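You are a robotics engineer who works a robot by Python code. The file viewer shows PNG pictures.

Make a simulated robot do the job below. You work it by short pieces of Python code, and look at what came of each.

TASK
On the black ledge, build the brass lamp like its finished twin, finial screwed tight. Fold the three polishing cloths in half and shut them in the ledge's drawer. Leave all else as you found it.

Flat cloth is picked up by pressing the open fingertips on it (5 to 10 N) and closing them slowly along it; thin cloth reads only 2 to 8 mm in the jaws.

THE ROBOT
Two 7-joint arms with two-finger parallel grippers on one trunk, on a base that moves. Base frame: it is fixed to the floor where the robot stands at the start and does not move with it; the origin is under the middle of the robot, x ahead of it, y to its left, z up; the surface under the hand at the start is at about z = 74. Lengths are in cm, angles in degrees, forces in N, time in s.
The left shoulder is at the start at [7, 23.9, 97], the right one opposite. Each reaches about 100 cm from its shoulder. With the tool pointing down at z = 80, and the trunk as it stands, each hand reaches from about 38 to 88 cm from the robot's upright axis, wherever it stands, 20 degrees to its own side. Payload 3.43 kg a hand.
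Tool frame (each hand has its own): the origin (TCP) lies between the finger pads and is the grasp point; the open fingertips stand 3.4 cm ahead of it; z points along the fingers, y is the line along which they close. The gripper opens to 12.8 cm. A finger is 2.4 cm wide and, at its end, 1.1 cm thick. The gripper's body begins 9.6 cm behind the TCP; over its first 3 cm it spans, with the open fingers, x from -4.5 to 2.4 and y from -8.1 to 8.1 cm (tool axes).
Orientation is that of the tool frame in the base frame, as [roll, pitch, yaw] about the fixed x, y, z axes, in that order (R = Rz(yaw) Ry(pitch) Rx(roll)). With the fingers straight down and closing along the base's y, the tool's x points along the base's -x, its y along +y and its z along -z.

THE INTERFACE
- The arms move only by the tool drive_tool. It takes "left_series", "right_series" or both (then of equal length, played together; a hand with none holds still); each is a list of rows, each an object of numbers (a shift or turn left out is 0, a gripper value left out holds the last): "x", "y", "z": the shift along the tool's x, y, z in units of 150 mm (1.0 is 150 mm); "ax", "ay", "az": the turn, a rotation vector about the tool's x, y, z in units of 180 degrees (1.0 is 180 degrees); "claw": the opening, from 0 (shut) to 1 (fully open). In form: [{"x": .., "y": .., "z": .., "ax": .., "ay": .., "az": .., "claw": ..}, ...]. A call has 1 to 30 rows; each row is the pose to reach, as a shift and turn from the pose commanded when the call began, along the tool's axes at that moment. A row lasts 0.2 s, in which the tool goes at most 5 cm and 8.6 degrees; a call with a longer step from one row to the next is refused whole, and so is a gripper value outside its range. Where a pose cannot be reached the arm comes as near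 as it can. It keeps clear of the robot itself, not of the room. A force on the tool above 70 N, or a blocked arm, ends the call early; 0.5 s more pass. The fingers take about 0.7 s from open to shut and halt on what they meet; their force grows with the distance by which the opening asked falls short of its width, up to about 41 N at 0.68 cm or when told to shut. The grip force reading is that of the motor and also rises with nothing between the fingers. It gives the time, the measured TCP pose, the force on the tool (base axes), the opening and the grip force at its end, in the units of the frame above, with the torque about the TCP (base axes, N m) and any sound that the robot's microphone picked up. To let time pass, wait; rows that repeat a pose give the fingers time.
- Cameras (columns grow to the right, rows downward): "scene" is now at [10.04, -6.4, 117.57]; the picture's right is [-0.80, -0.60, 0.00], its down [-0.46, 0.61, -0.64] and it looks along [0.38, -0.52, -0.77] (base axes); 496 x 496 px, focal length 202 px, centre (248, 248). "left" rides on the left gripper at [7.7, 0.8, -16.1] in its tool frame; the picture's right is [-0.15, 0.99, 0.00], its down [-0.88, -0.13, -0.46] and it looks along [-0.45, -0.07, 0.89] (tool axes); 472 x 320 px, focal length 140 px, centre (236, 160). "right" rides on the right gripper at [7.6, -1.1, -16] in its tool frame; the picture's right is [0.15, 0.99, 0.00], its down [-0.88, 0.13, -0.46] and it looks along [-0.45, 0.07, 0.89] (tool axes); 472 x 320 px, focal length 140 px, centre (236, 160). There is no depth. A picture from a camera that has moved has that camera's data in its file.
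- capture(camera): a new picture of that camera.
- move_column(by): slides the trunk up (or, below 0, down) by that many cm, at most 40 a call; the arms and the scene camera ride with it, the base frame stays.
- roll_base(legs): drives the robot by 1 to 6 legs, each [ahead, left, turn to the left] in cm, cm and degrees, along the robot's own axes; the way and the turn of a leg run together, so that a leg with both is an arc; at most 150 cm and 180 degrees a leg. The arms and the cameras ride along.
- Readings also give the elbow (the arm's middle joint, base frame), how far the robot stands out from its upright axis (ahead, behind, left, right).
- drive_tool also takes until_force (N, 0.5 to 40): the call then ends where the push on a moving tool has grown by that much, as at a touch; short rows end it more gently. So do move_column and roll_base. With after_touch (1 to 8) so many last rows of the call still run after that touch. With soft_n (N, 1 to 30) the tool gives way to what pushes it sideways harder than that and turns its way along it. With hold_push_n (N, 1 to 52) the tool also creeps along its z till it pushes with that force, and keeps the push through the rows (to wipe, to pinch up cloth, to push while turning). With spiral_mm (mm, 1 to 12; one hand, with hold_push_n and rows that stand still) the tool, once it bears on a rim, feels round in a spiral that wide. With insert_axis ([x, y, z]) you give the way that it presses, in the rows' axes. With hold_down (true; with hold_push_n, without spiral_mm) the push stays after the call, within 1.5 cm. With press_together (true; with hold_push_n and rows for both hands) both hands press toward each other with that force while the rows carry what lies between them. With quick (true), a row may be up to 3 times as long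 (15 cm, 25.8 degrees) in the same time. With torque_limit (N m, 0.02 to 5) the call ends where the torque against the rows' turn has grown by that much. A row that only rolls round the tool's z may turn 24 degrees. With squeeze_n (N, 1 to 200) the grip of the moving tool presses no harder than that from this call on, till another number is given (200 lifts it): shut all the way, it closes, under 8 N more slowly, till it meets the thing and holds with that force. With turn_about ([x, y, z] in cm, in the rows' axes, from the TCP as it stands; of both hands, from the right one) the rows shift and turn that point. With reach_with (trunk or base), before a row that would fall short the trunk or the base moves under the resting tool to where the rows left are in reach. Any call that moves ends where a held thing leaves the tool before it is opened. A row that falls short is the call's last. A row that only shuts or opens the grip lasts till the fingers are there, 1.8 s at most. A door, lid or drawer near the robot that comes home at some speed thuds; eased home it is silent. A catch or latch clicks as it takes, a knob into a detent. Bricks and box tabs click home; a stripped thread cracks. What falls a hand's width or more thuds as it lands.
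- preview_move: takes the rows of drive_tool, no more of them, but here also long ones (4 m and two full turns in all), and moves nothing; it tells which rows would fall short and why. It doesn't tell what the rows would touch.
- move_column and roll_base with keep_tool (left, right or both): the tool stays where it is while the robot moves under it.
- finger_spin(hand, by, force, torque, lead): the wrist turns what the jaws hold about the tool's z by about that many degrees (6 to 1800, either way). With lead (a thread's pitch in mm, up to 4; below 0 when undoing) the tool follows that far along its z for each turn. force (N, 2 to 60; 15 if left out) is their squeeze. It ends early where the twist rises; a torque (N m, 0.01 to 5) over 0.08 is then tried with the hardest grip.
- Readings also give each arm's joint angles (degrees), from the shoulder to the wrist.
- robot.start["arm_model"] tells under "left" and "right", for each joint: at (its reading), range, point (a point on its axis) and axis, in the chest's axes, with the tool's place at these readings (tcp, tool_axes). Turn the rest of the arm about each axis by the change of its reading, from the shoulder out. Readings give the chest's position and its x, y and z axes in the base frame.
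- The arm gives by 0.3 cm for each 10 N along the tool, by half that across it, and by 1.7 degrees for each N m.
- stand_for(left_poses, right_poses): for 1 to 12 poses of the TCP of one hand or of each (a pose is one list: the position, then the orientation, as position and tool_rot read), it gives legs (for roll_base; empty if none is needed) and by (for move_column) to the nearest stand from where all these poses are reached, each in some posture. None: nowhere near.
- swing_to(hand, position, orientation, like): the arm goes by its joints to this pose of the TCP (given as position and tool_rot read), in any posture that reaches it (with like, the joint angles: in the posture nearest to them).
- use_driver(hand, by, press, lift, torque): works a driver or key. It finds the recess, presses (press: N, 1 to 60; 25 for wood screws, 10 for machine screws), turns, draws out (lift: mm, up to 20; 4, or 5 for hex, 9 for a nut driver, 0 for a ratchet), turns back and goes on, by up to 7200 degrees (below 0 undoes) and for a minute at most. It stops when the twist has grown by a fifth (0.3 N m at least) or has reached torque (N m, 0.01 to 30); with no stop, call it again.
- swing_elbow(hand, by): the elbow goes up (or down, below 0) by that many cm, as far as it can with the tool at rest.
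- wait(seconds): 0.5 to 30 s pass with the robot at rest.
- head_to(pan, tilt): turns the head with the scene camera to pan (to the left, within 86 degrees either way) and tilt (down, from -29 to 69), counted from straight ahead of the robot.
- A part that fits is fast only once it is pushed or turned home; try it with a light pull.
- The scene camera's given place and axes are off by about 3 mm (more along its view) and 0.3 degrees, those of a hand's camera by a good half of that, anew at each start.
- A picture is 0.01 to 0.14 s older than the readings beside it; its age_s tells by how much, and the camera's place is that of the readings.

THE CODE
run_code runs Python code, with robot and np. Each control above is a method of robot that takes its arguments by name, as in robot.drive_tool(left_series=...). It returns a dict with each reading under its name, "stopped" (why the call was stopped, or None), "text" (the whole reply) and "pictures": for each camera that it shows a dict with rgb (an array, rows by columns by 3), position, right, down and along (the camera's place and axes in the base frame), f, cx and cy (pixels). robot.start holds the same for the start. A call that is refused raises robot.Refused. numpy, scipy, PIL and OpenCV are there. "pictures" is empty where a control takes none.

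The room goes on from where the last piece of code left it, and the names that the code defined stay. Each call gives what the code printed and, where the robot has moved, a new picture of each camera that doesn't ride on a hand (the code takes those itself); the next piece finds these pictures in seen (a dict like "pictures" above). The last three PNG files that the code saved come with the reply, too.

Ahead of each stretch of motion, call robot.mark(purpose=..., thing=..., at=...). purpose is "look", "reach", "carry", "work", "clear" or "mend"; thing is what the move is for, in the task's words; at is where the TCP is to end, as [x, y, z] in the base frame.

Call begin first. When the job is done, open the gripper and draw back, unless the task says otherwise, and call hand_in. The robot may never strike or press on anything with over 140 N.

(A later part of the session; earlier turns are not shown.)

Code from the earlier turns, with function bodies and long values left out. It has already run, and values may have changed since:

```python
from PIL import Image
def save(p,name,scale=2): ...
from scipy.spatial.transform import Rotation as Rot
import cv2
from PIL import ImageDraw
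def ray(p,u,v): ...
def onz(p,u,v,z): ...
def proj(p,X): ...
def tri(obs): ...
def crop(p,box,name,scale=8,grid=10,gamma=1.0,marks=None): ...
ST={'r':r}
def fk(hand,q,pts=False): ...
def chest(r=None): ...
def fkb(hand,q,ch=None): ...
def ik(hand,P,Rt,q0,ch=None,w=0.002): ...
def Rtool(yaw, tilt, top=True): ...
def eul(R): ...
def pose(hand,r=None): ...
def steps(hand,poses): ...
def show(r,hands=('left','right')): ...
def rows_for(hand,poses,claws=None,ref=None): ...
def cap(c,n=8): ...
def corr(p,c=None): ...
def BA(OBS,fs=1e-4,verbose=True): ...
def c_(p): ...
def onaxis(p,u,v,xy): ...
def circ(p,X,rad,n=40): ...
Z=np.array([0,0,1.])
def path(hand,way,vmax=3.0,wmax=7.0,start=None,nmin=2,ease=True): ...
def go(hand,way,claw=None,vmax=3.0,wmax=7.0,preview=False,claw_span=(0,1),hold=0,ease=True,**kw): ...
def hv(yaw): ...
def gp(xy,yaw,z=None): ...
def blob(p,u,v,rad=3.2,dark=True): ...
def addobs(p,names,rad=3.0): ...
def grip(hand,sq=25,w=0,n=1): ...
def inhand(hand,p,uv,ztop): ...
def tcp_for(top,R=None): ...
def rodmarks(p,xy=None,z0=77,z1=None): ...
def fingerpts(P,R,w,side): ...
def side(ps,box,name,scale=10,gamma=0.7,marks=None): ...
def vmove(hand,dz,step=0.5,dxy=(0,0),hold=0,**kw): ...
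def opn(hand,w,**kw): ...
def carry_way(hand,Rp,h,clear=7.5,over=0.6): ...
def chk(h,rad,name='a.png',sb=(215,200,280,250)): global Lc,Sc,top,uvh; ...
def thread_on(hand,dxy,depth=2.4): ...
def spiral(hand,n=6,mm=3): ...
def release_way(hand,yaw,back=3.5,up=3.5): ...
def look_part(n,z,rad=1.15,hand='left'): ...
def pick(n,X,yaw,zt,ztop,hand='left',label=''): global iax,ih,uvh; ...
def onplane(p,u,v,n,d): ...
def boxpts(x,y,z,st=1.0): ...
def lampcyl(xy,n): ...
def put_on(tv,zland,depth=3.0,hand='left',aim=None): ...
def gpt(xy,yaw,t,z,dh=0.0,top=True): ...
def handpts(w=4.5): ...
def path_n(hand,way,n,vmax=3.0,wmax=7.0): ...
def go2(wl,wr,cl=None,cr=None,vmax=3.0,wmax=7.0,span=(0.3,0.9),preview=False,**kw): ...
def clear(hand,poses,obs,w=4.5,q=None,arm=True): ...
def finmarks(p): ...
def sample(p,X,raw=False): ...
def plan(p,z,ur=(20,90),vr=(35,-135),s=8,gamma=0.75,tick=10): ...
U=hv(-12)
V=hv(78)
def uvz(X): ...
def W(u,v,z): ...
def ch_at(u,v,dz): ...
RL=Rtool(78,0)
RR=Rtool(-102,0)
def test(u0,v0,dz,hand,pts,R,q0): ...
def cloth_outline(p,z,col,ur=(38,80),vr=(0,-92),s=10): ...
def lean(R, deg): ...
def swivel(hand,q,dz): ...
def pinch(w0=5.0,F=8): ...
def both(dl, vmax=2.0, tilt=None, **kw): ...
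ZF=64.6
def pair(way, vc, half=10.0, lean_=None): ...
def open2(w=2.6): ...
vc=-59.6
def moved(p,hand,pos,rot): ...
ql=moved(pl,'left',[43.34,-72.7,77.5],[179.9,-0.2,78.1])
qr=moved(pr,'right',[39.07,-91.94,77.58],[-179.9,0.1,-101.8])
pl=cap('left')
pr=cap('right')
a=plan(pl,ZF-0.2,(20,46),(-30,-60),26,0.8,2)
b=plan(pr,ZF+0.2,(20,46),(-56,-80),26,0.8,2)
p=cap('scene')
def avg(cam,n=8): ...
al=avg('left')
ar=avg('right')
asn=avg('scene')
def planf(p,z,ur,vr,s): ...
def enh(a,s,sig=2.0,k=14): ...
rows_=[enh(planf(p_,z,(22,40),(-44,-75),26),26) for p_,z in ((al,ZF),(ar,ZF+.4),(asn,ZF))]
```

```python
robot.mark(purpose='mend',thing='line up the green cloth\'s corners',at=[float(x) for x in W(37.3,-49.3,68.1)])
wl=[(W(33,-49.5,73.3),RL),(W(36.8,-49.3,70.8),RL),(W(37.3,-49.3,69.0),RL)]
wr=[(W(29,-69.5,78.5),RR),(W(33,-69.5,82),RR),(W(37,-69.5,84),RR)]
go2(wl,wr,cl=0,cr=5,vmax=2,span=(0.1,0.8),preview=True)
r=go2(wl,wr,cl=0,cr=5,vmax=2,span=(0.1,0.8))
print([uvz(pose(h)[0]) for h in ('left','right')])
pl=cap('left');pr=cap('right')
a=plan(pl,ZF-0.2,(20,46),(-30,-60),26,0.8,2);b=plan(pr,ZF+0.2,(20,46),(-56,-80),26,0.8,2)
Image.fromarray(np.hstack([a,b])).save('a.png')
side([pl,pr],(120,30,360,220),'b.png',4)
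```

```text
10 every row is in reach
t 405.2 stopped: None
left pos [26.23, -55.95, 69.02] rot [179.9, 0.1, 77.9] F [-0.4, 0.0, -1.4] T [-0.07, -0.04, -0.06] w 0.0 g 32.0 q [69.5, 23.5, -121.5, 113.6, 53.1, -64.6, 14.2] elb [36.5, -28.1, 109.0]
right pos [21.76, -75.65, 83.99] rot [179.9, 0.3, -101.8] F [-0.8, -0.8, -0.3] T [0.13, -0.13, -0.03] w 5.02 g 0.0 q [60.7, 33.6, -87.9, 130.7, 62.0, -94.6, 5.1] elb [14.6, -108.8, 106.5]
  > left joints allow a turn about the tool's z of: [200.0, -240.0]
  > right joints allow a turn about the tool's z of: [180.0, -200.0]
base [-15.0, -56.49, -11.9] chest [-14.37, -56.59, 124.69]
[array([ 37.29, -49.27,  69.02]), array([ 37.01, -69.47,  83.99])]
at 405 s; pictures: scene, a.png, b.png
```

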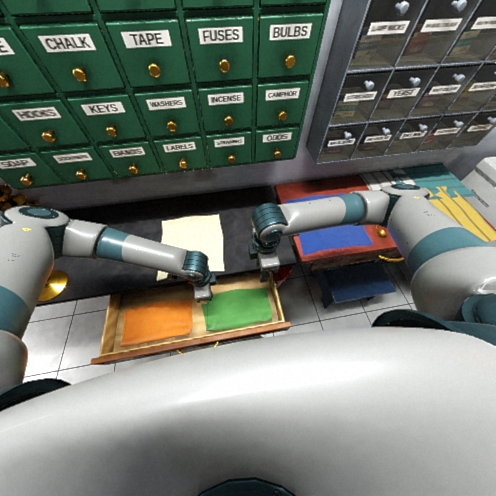

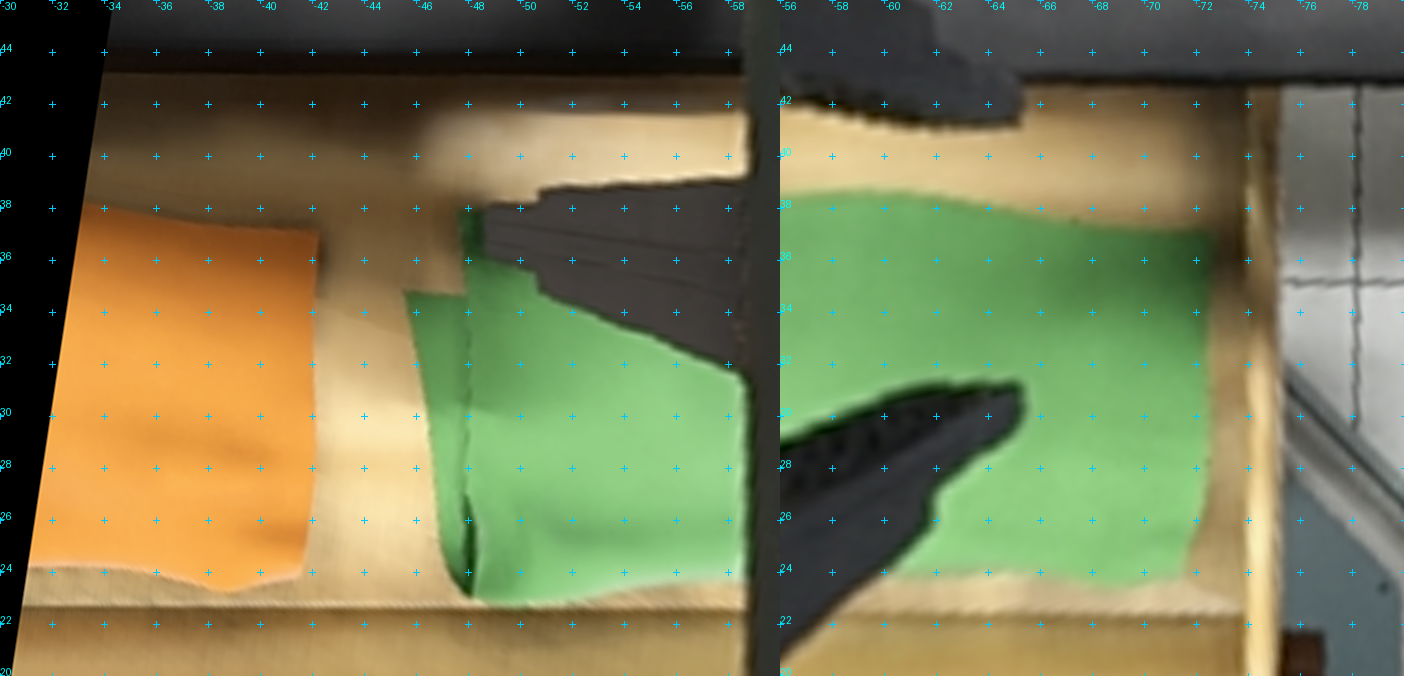

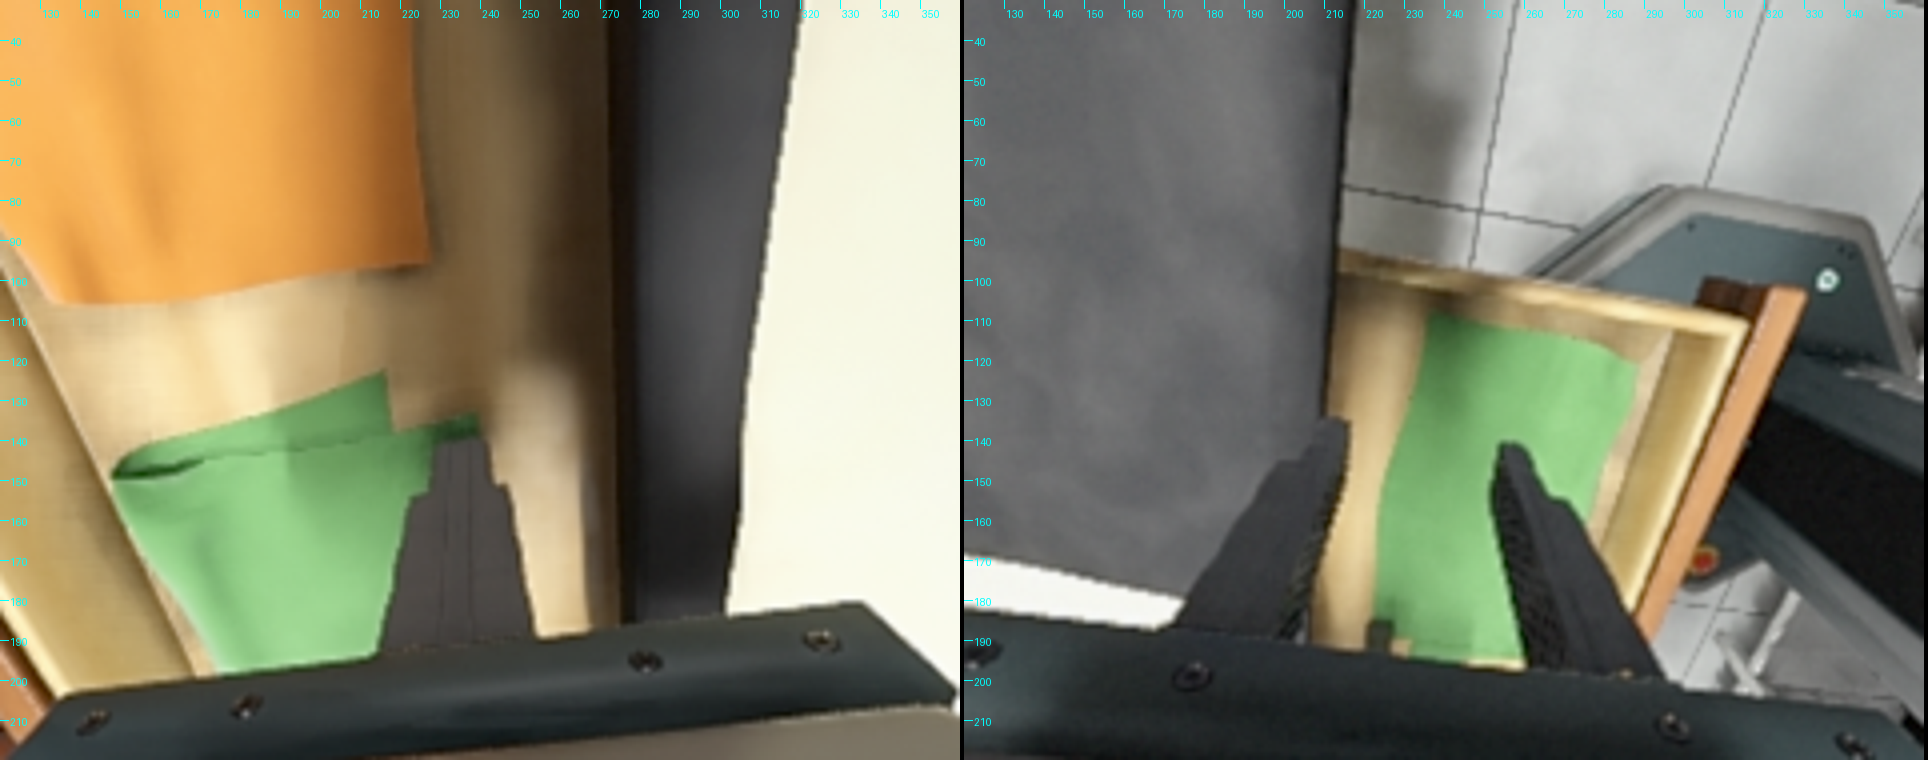

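```python
P,R=pose('left')
fs=[0]*7+list(np.linspace(0,1,9)[1:])+[1]
rows=rows_for('left',[(P+f*W(-1.9,1.9,0),R) for f in fs])
r=robot.drive_tool(left_series=rows,hold_push_n=4);show(r,('left',))
print(uvz(pose('left')[0]))
pl=cap('left');pr=cap('right')
a=plan(pl,ZF-0.2,(20,46),(-30,-60),26,0.8,2);b=plan(pr,ZF+0.2,(20,46),(-56,-80),26,0.8,2)
Image.fromarray(np.hstack([a,b])).save('a.png')
side([pl,pr],(120,30,360,220),'b.png',4)
```

```text
t 408.8 stopped: None
left pos [24.82, -53.84, 67.73] rot [179.7, 0.2, 77.9] F [0.2, -1.7, 2.5] T [0.01, -0.06, -0.01] w 0.0 g 32.0 q [67.5, 25.8, -122.6, 115.3, 49.1, -64.4, 15.3] elb [35.7, -26.3, 107.9]
  > left joints allow a turn about the tool's z of: [200.0, -250.0]
base [-15.0, -56.49, -11.9] chest [-14.41, -56.6, 124.69]
[ 35.47 -47.5   67.73]
at 409 s; pictures: scene, a.png, b.png
```

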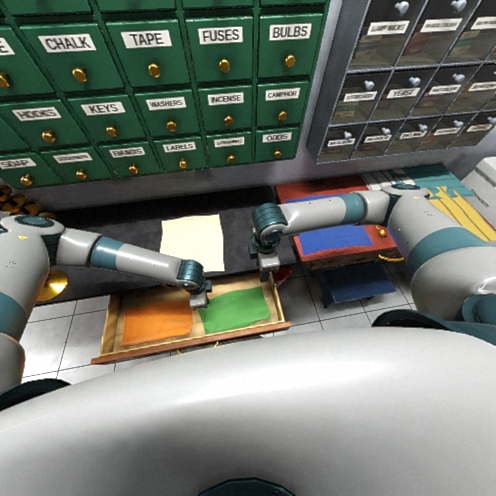

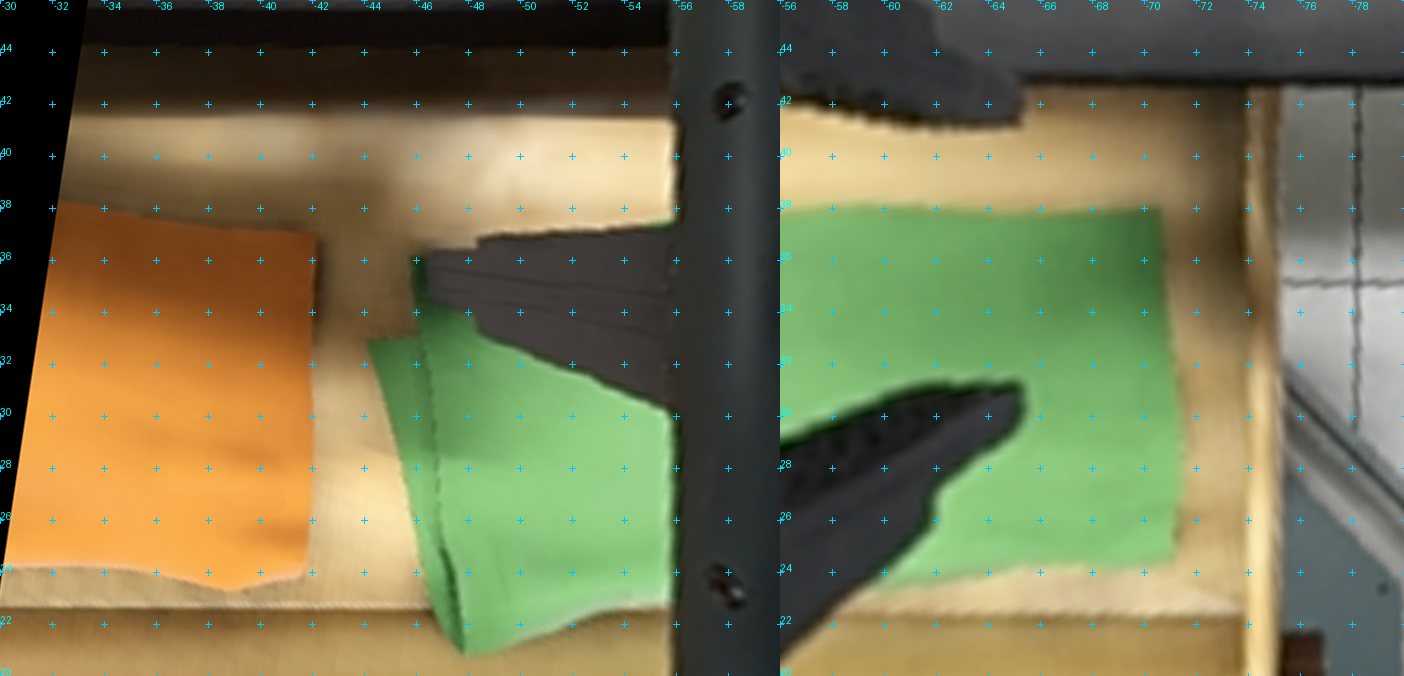

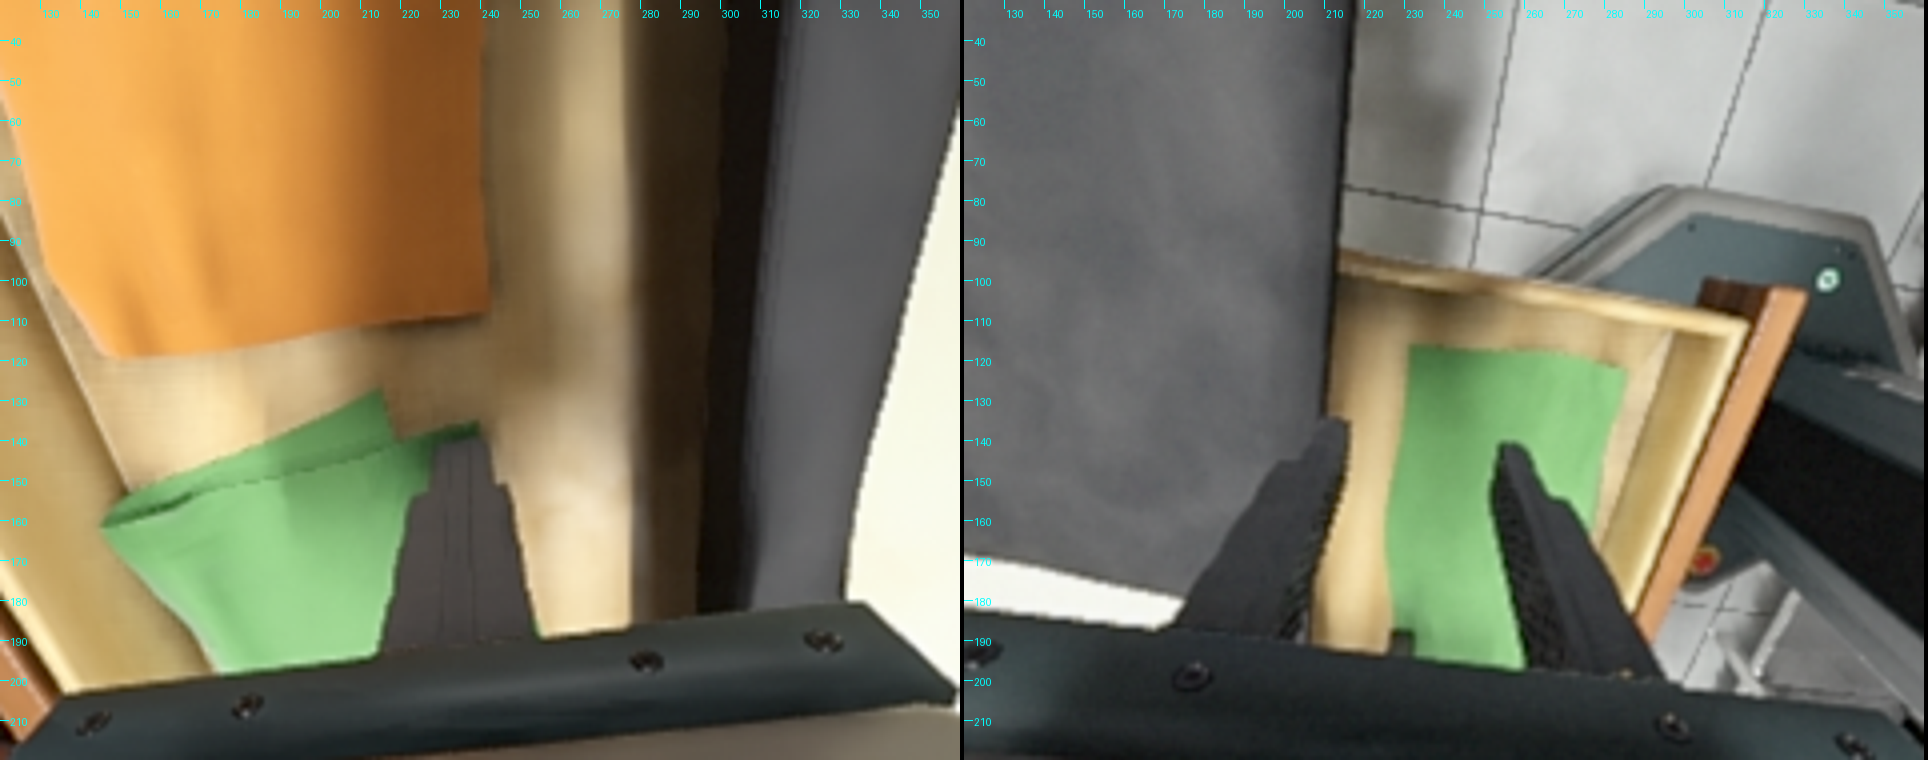

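```python
Ry20=Rot.from_euler('z',-20,degrees=True).as_matrix()@RL
Ry10=Rot.from_euler('z',-6,degrees=True).as_matrix()@RL
robot.mark(purpose='mend',thing='line up the green cloth\'s corners',at=[float(x) for x in W(33.77,-45.15,67.8)])
way=[(W(35.45,-47.45,69.2),RL),(W(34.6,-46.3,69.7),Rot.from_euler('z',-11,degrees=True).as_matrix()@RL),(W(33.77,-45.15,68.9),Ry20)]
go('left',way,claw=3.3,vmax=1.0,preview=True)
```

```text
7 [1.02 6.29] every row is in reach
at 409 s; pictures: scene
```

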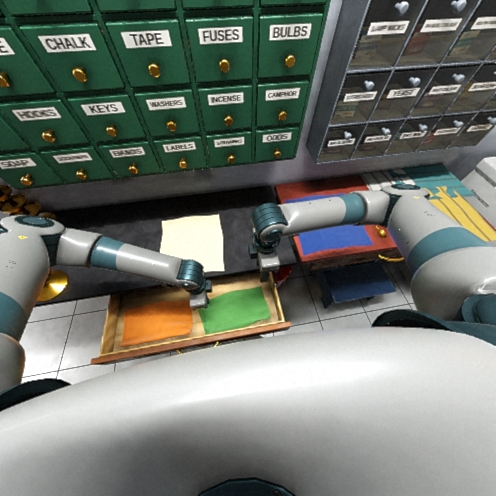

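```python
r=go('left',way,claw=3.3,vmax=0.9,wmax=5,claw_span=(0.3,0.85))
print(uvz(pose('left')[0]))
pl=cap('left')
def fingers(hand,z=None):
    P,R=pose(hand);w=ST['r'][hand+'_width'];out=[]
    for s in (1,-1):
        q=[P+R@np.array([x,s*y,3.4]) for x,y in ((1.2,w/2),(1.2,w/2+1.1),(-1.2,w/2+1.1),(-1.2,w/2))]
        out.append([uvz(x) for x in q])
    return out
def plan_f(p,z,ur,vr,s,hand='left'):
    im=Image.fromarray(plan(p,z,ur,vr,s,0.65,2));d=ImageDraw.Draw(im)
    for q in fingers(hand): d.polygon([((vr[0]-x[1])*s,(ur[1]-x[0])*s) for x in q],outline=(255,0,255))
    return np.array(im)
Image.fromarray(plan_f(pl,ZF-0.2,(20,40),(-38,-58),45)).save('a.png')
```

```text
t 411.1 stopped: None
left pos [23.61, -51.04, 68.68] rot [-179.5, 0.2, 57.9] F [0.0, -1.0, -1.6] T [0.12, 0.02, 0.0] w 3.31 g 0.0 q [69.4, 28.5, -125.5, 119.7, 48.0, -63.9, -2.8] elb [35.8, -24.3, 109.2]
  > left joints allow a turn about the tool's z of: [180.0, -270.0]
base [-15.0, -56.49, -11.9] chest [-14.38, -56.58, 124.6]
[ 33.71 -45.02  68.68]
at 411 s; pictures: scene, a.png
```

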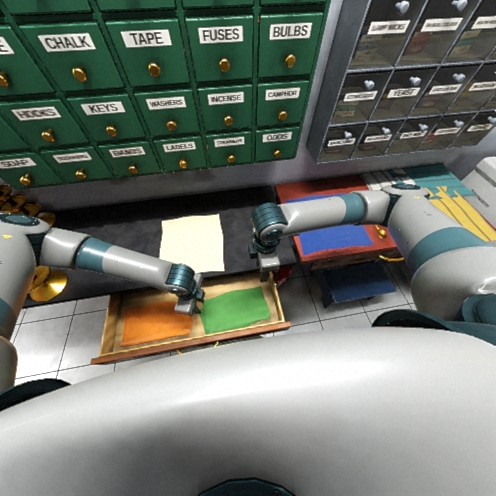

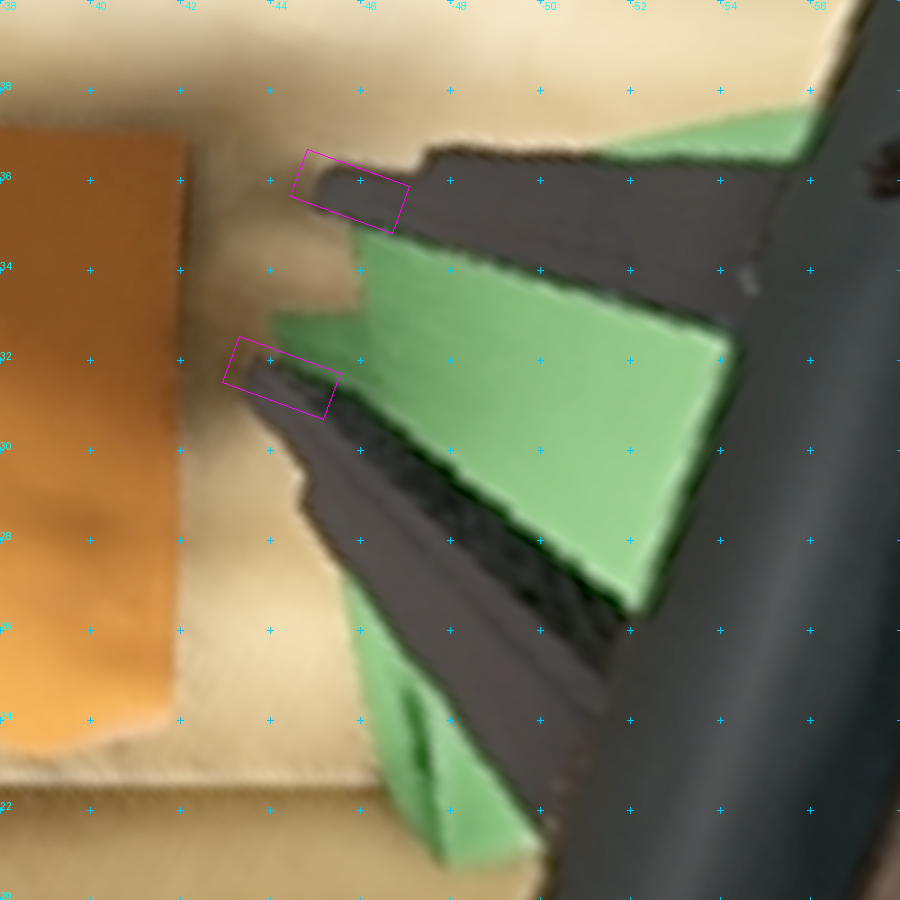

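```python
P,R=pose('left')
P1=P+W(0.05,-0.3,0)
fs=[0]*7+list(np.linspace(0,1,8)[1:])+[1,1]
rows=rows_for('left',[(P1+f*W(1.8,-0.7,0),R) for f in fs],[None if f==0 else 3.3-2.3*f for f in fs])
r=robot.drive_tool(left_series=rows,hold_push_n=7);show(r,('left',))
print(uvz(pose('left')[0]))
pl=cap('left');pr=cap('right')
a=plan_f(pl,ZF-0.2,(20,42),(-38,-58),36);b=plan(pr,ZF+0.2,(20,42),(-52,-78),36,0.8,2)
Image.fromarray(np.hstack([a,b])).save('a.png')
side([pl,pr],(120,30,360,220),'b.png',4)
```

```text
t 414.6 stopped: None
left pos [25.19, -52.39, 67.72] rot [-179.4, 0.3, 57.8] F [-2.0, 1.4, 7.7] T [0.05, 0.0, -0.06] w 0.87 g 0.1 q [69.2, 26.9, -124.7, 115.4, 50.4, -62.2, -5.6] elb [36.0, -25.5, 108.9]
  > left joints allow a turn about the tool's z of: [180.0, -270.0]
base [-15.0, -56.49, -11.9] chest [-14.47, -56.57, 124.61]
[ 35.53 -46.01  67.72]
at 415 s; pictures: scene, a.png, b.png
```

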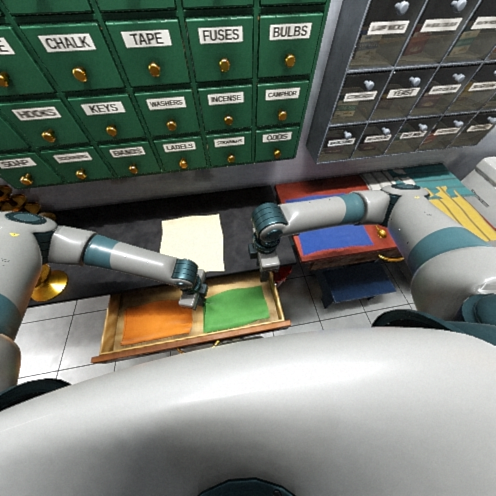

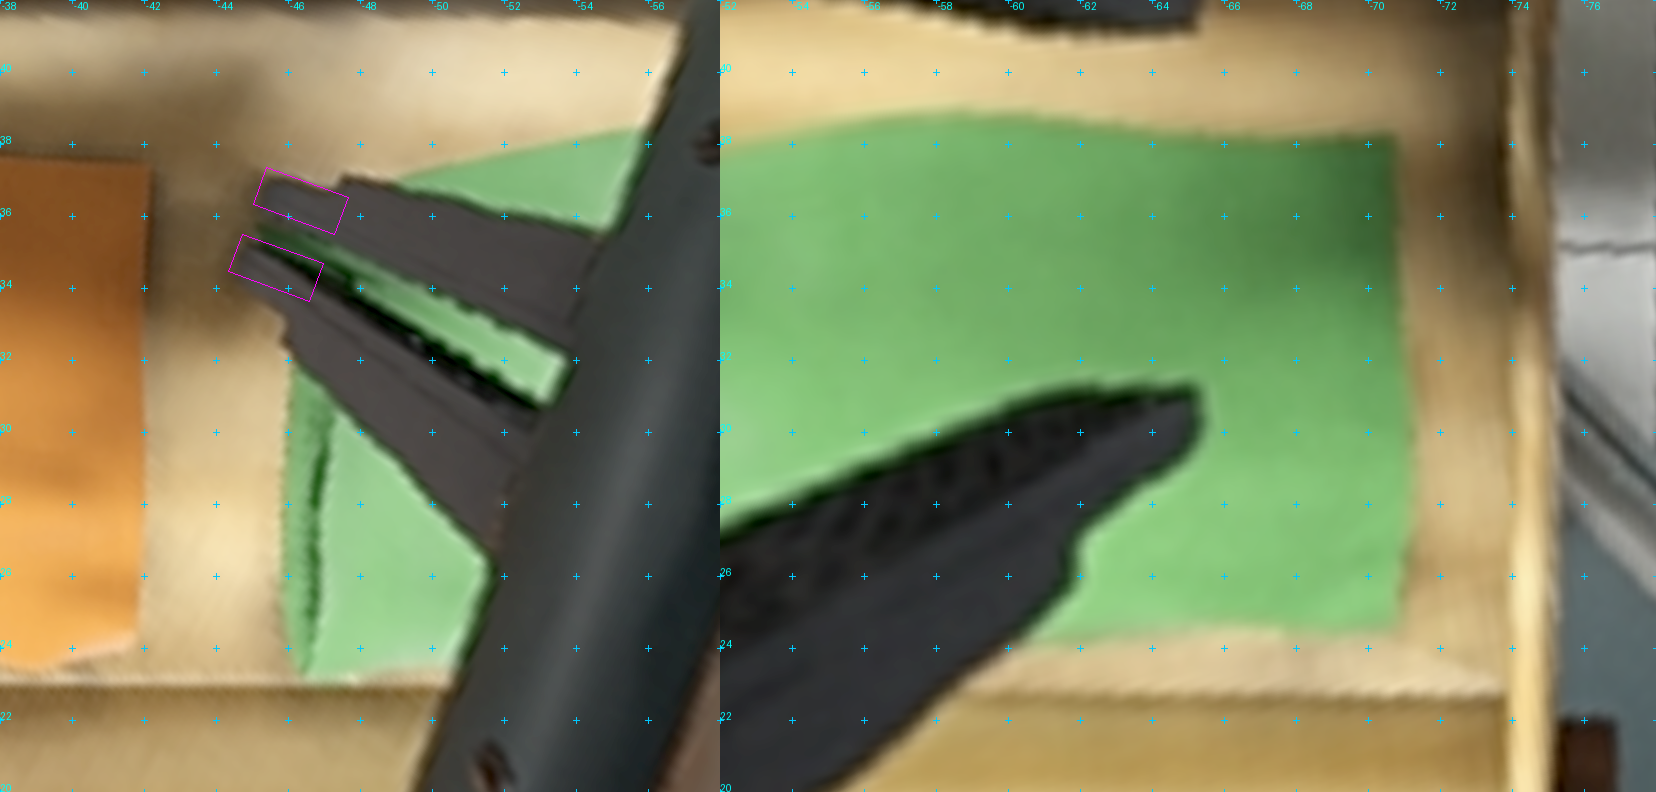

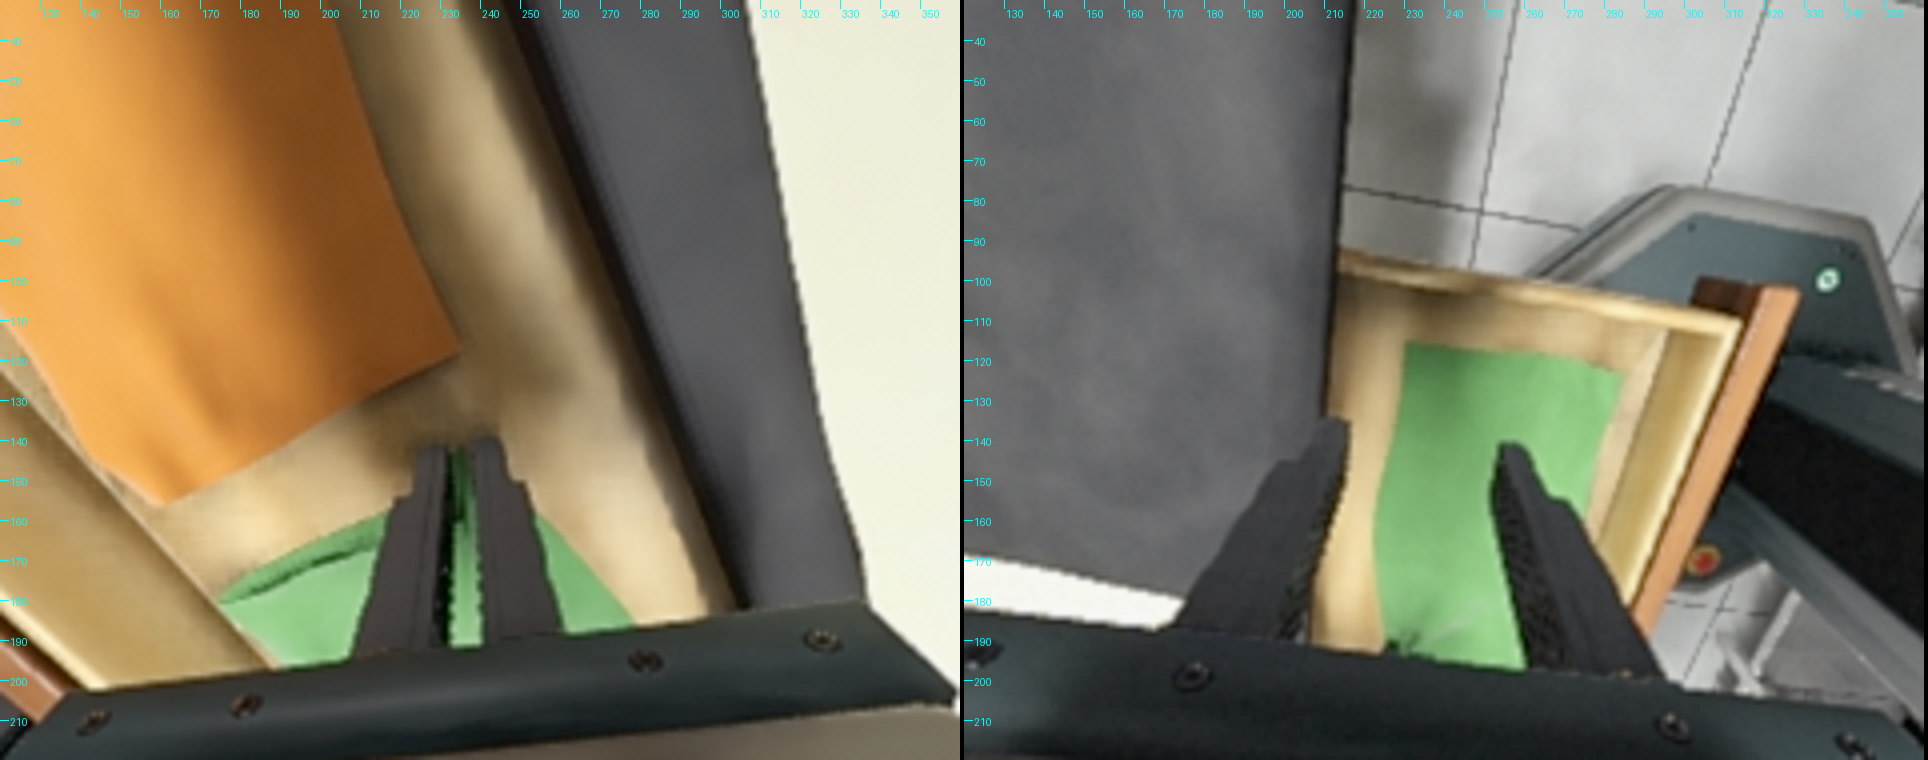

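```python
robot.mark(purpose='clear',thing='green polishing cloth',at=[float(x) for x in W(36,-42,80)])
r=go('left',[(W(35.5,-45.8,70.5),Ry20),(W(35.6,-44.5,75),Rot.from_euler('z',-12,degrees=True).as_matrix()@RL),(W(36,-42,80),RL)],claw=5,vmax=1.8,claw_span=(0.4,1))
pl=cap('left');pr=cap('right');p=cap('scene')
a=plan(pl,ZF-0.2,(20,44),(-12,-62),26,0.8,2);b=plan(pr,ZF+0.2,(20,44),(-44,-78),26,0.8,2)
Image.fromarray(a).save('a.png')
side([pl,pr],(120,10,360,220),'b.png',4)
crop(p,(100,250,300,380),'s.png',6)
```

```text
t 417.5 stopped: None
left pos [26.41, -48.55, 79.73] rot [179.6, -0.2, 78.2] F [-0.8, -0.3, -1.1] T [0.01, -0.13, -0.05] w 5.02 g 0.0 q [77.9, 37.3, -117.7, 131.2, 57.6, -71.8, 12.2] elb [35.9, -18.7, 115.8]
  > left joints allow a turn about the tool's z of: [200.0, -190.0]
base [-15.0, -56.49, -11.9] chest [-14.37, -56.55, 124.8]
at 417 s; pictures: scene, a.png, b.png, s.png
```

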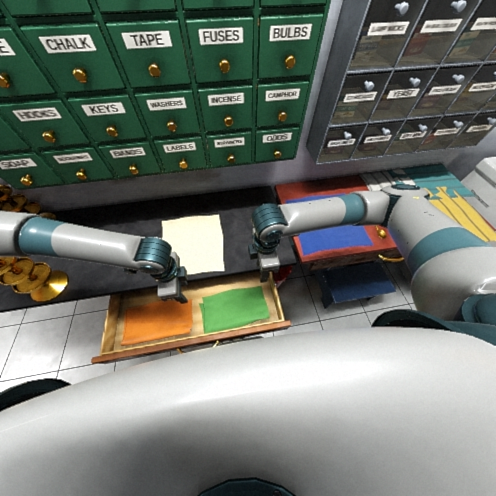

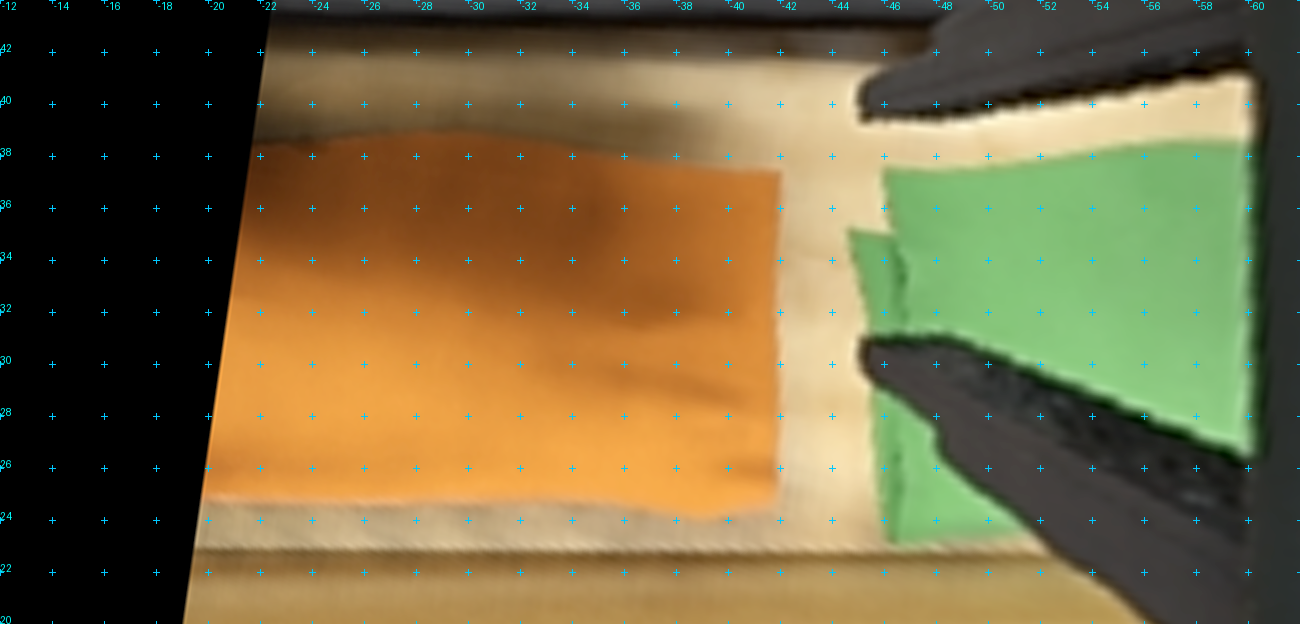

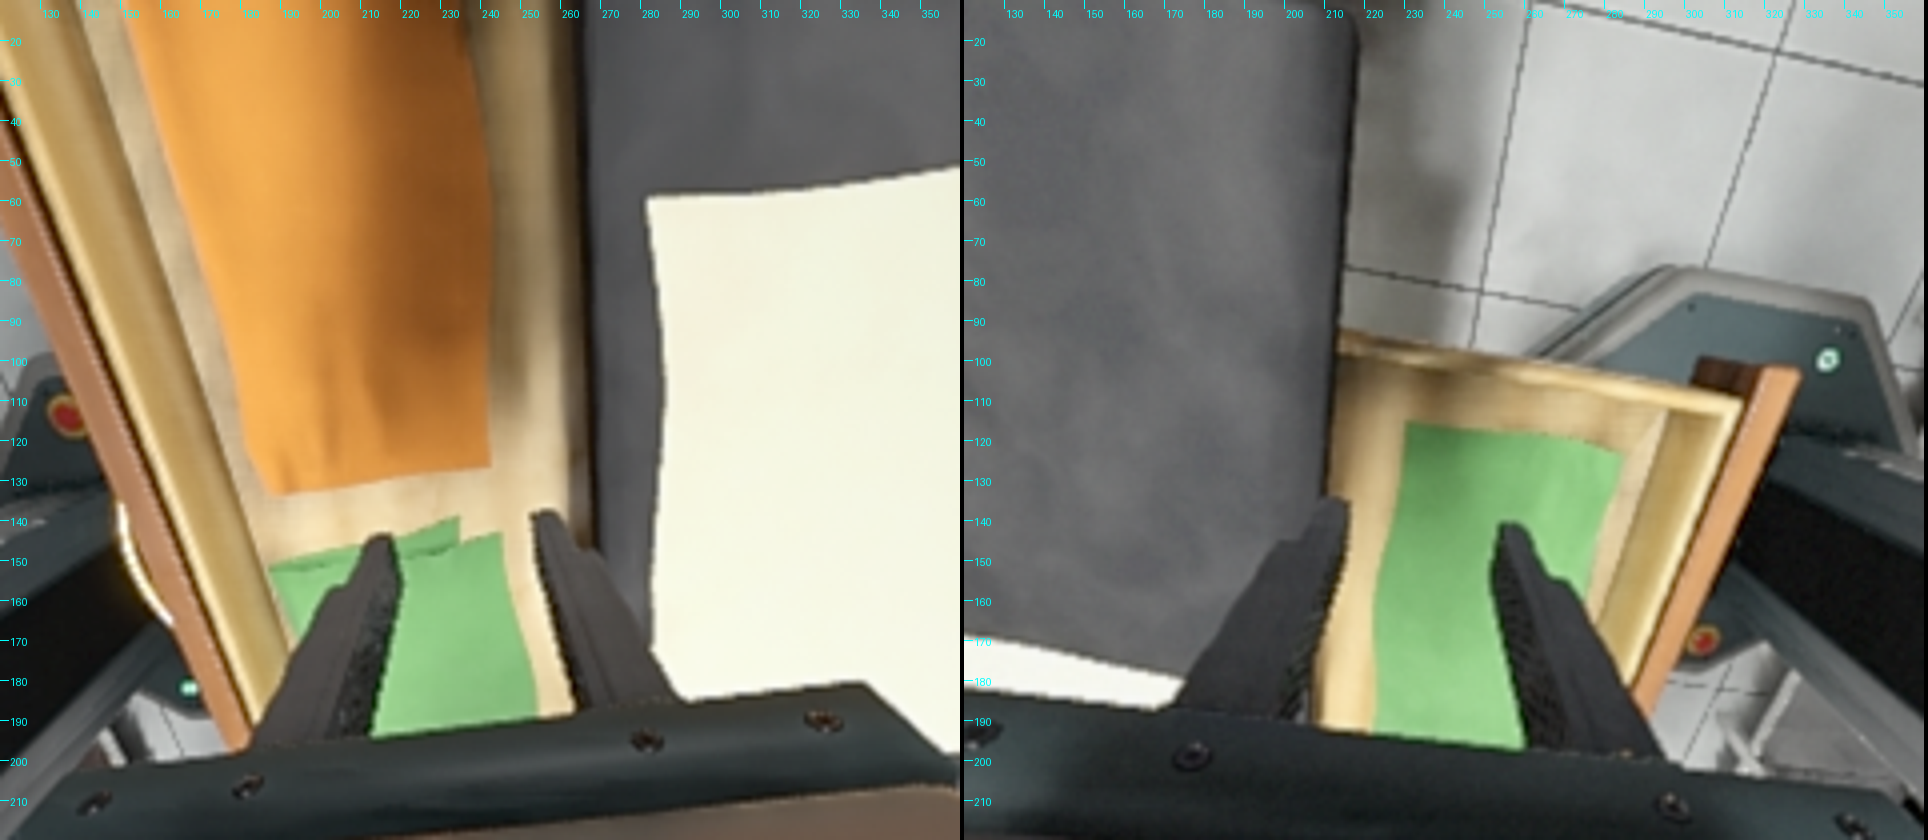

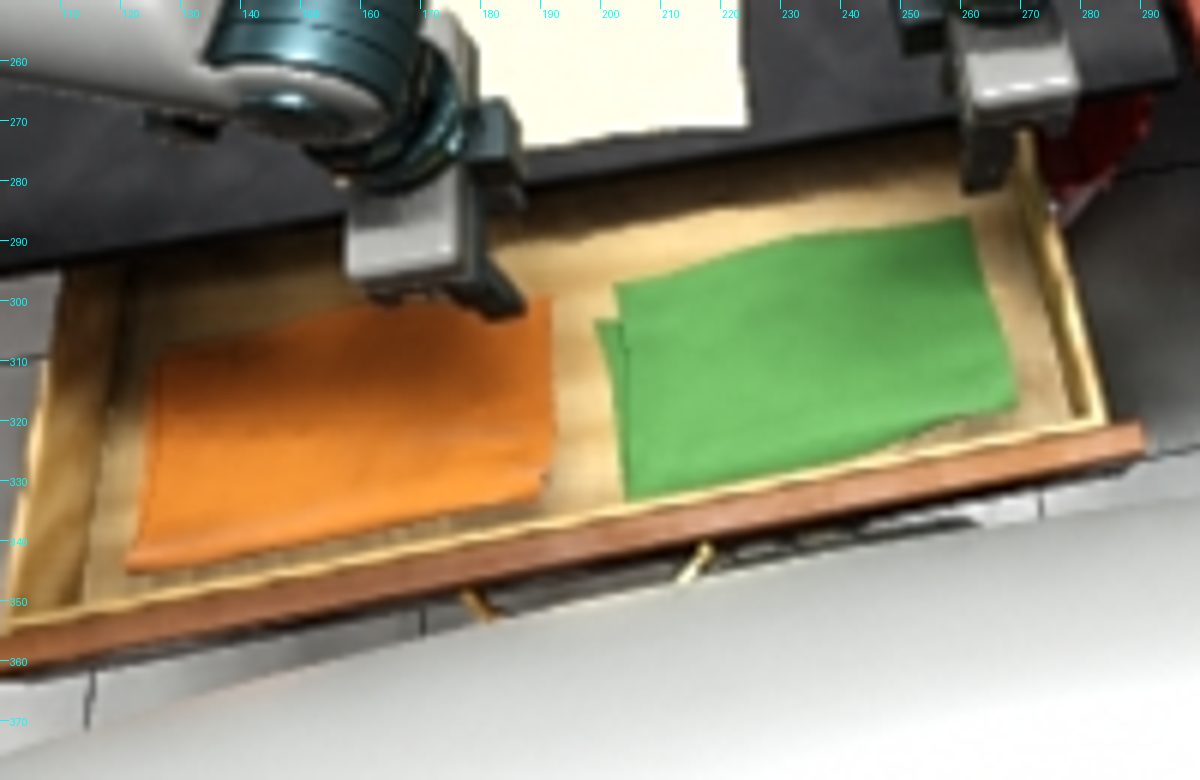

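```python
print(ST['r']['text'])
for h in ('left','right'): print(h,[j['range'] for j in robot.start['arm_model'][h]['joints']] if 'joints' in robot.start['arm_model'][h] else robot.start['arm_model'][h].keys())
for a in (0,-10,-15,-20):
    wl,wr=pair([(30,0,86),(25.8,0,84.2)],-58.2,half=9.9,lean_=[a,a]);print(a);go2(wl,wr,preview=True)
```

```text
time: 417.5
left_position: [26.41, -48.55, 79.73]
left_tool_rot: [179.6, -0.2, 78.2]
left_contact_force: [-0.8, -0.3, -1.1]
left_wrist_torque: [0.01, -0.13, -0.05]
left_width: 5.02
left_grip_force: 0.0
left_joint angles: [77.9, 37.3, -117.7, 131.2, 57.6, -71.8, 12.2]
left_elbow: [35.9, -18.7, 115.8]
right_position: [21.77, -75.63, 84.0]
right_tool_rot: [179.9, 0.2, -101.8]
right_contact_force: [0.6, 0.1, 0.6]
right_wrist_torque: [-0.02, 0.13, -0.01]
right_width: 5.02
right_grip_force: 0.1
right_joint angles: [60.6, 33.7, -88.0, 130.6, 61.8, -94.5, 5.0]
right_elbow: [14.6, -108.8, 106.5]
left joints allow a turn about the tool's z of: [200.0, -190.0]
trunk travel left (down, up): [-72.7, 21.3]
robot x, y, heading: [-15.0, -56.49, -11.9]
stands out: [50.0, 30.0, 56.0, 52.0]
chest position: [-14.37, -56.55, 124.8]
chest axes: [[0.9778, -0.2096, -0.0036], [0.2096, 0.9778, -0.0002], [0.0036, -0.0005, 1.0]]
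head pan, tilt: [-10.0, 58.1]
left dict_keys(['at', 'range', 'point', 'axis', 'slides', 'tcp', 'tool_axes'])
right dict_keys(['at', 'range', 'point', 'axis', 'slides', 'tcp', 'tool_axes'])
0
8 left hand would fall short: row 8 (row 8: joint 4 at its end (1 is at the shoulder); short by 1.0 cm and 0.0 degrees; the last pose is in reach with the trunk moved by 5.0 cm; with reach_with the robot looks for a place from which the rows are in reach)
right hand would fall short: row 8 (row 8: joint 4 at its end (1 is at the shoulder); short by 0.7 cm and 0.0 degrees; the last pose is in reach with the trunk moved by 5.0 cm; with reach_with the robot looks for a place from which the rows are in reach)
-10
8 every row is in reach
-15
8 every row is in reach
-20
8 every row is in reach
at 417 s; pictures: scene
```

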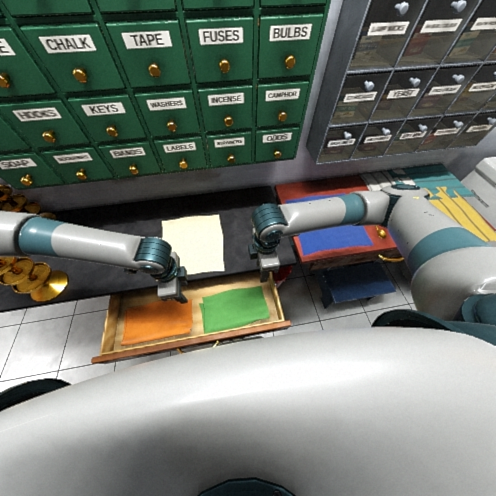

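```python
OB={'lamp':[(np.array([48.83,-3.68]),8.0,73,103.5)],'twin':[(np.array([82.4,2.5]),8.0,73,103.5)],'cab':None}
wl=[(W(44,-38.5,82.5),RL),(W(54,-35.6,82),RL),(W(57.2,-35.2,79.2),RL)]
wr=[(W(45,-62.5,84),RR),(W(54,-56.2,82),RR),(W(56.8,-55.2,79.2),RR)]
go2(wl,wr,vmax=2.5,preview=True)
print(clear('left',path('left',wl+[(W(57.2,-35.2,77.5),RL),(W(55,-35.2,92.5),RL)])[0],OB,w=5))
print(clear('right',path('right',wr+[(W(56.8,-55.2,77.5),RR),(W(54.6,-55.2,92.5),RR)])[0],OB,w=5))
```

```text
13 every row is in reach
({'lamp': 10.7, 'twin': 38.1, 'cab': 4.3}, np.float64(0.0), array([  95.,   42., -110.,  107.,   88.,  -73.,  -26.]))
({'lamp': 47.9, 'twin': 64.0, 'cab': 4.7}, np.float64(0.0), array([ 73.,  12., -81.,  93.,  74., -97., -11.]))
at 417 s; pictures: scene
```

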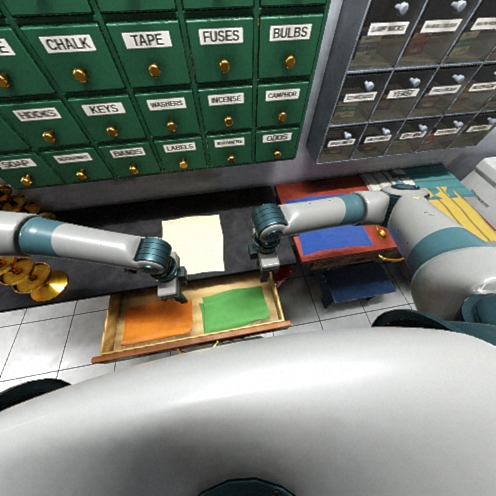

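```python
robot.mark(purpose='reach',thing='cream polishing cloth',at=[float(x) for x in W(57.2,-35.2,77.5)])
wl[-1]=(W(57.2,-35.2,78.6),RL);wr[-1]=(W(56.8,-55.2,78.6),RR)
r=go2(wl,wr,vmax=2.5)
print([uvz(pose(h)[0]) for h in ('left','right')])
pl=cap('left');pr=cap('right');r0=robot.wait(seconds=0.5) if False else r
a=plan_f(pl,73.8,(38,78),(-26,-50),20,'left');b=plan_f(pr,74.1,(38,78),(-42,-66),20,'right')
Image.fromarray(np.hstack([a,b])).save('a.png')
```

```text
t 421.6 stopped: None
left pos [48.59, -46.42, 78.63] rot [179.9, -0.1, 78.1] F [-0.6, -0.5, -1.1] T [0.03, -0.05, -0.04] w 5.02 g 0.0 q [82.9, 37.1, -114.6, 95.1, 80.3, -61.9, -28.0] elb [36.7, -19.0, 118.8]
right pos [44.15, -65.98, 78.64] rot [180.0, -0.1, -102.2] F [0.1, -0.2, 0.9] T [0.03, 0.03, -0.01] w 5.02 g 0.2 q [64.3, 9.5, -85.6, 80.9, 64.7, -85.9, -18.5] elb [24.0, -93.2, 106.3]
  > left joints allow a turn about the tool's z of: [140.0, -200.0]
  > right joints allow a turn about the tool's z of: [230.0, -150.0]
base [-15.0, -56.49, -11.9] chest [-14.24, -56.48, 124.59]
[array([ 57.18, -35.3 ,  78.63]), array([ 56.9 , -55.36,  78.64])]
at 422 s; pictures: scene, a.png
```

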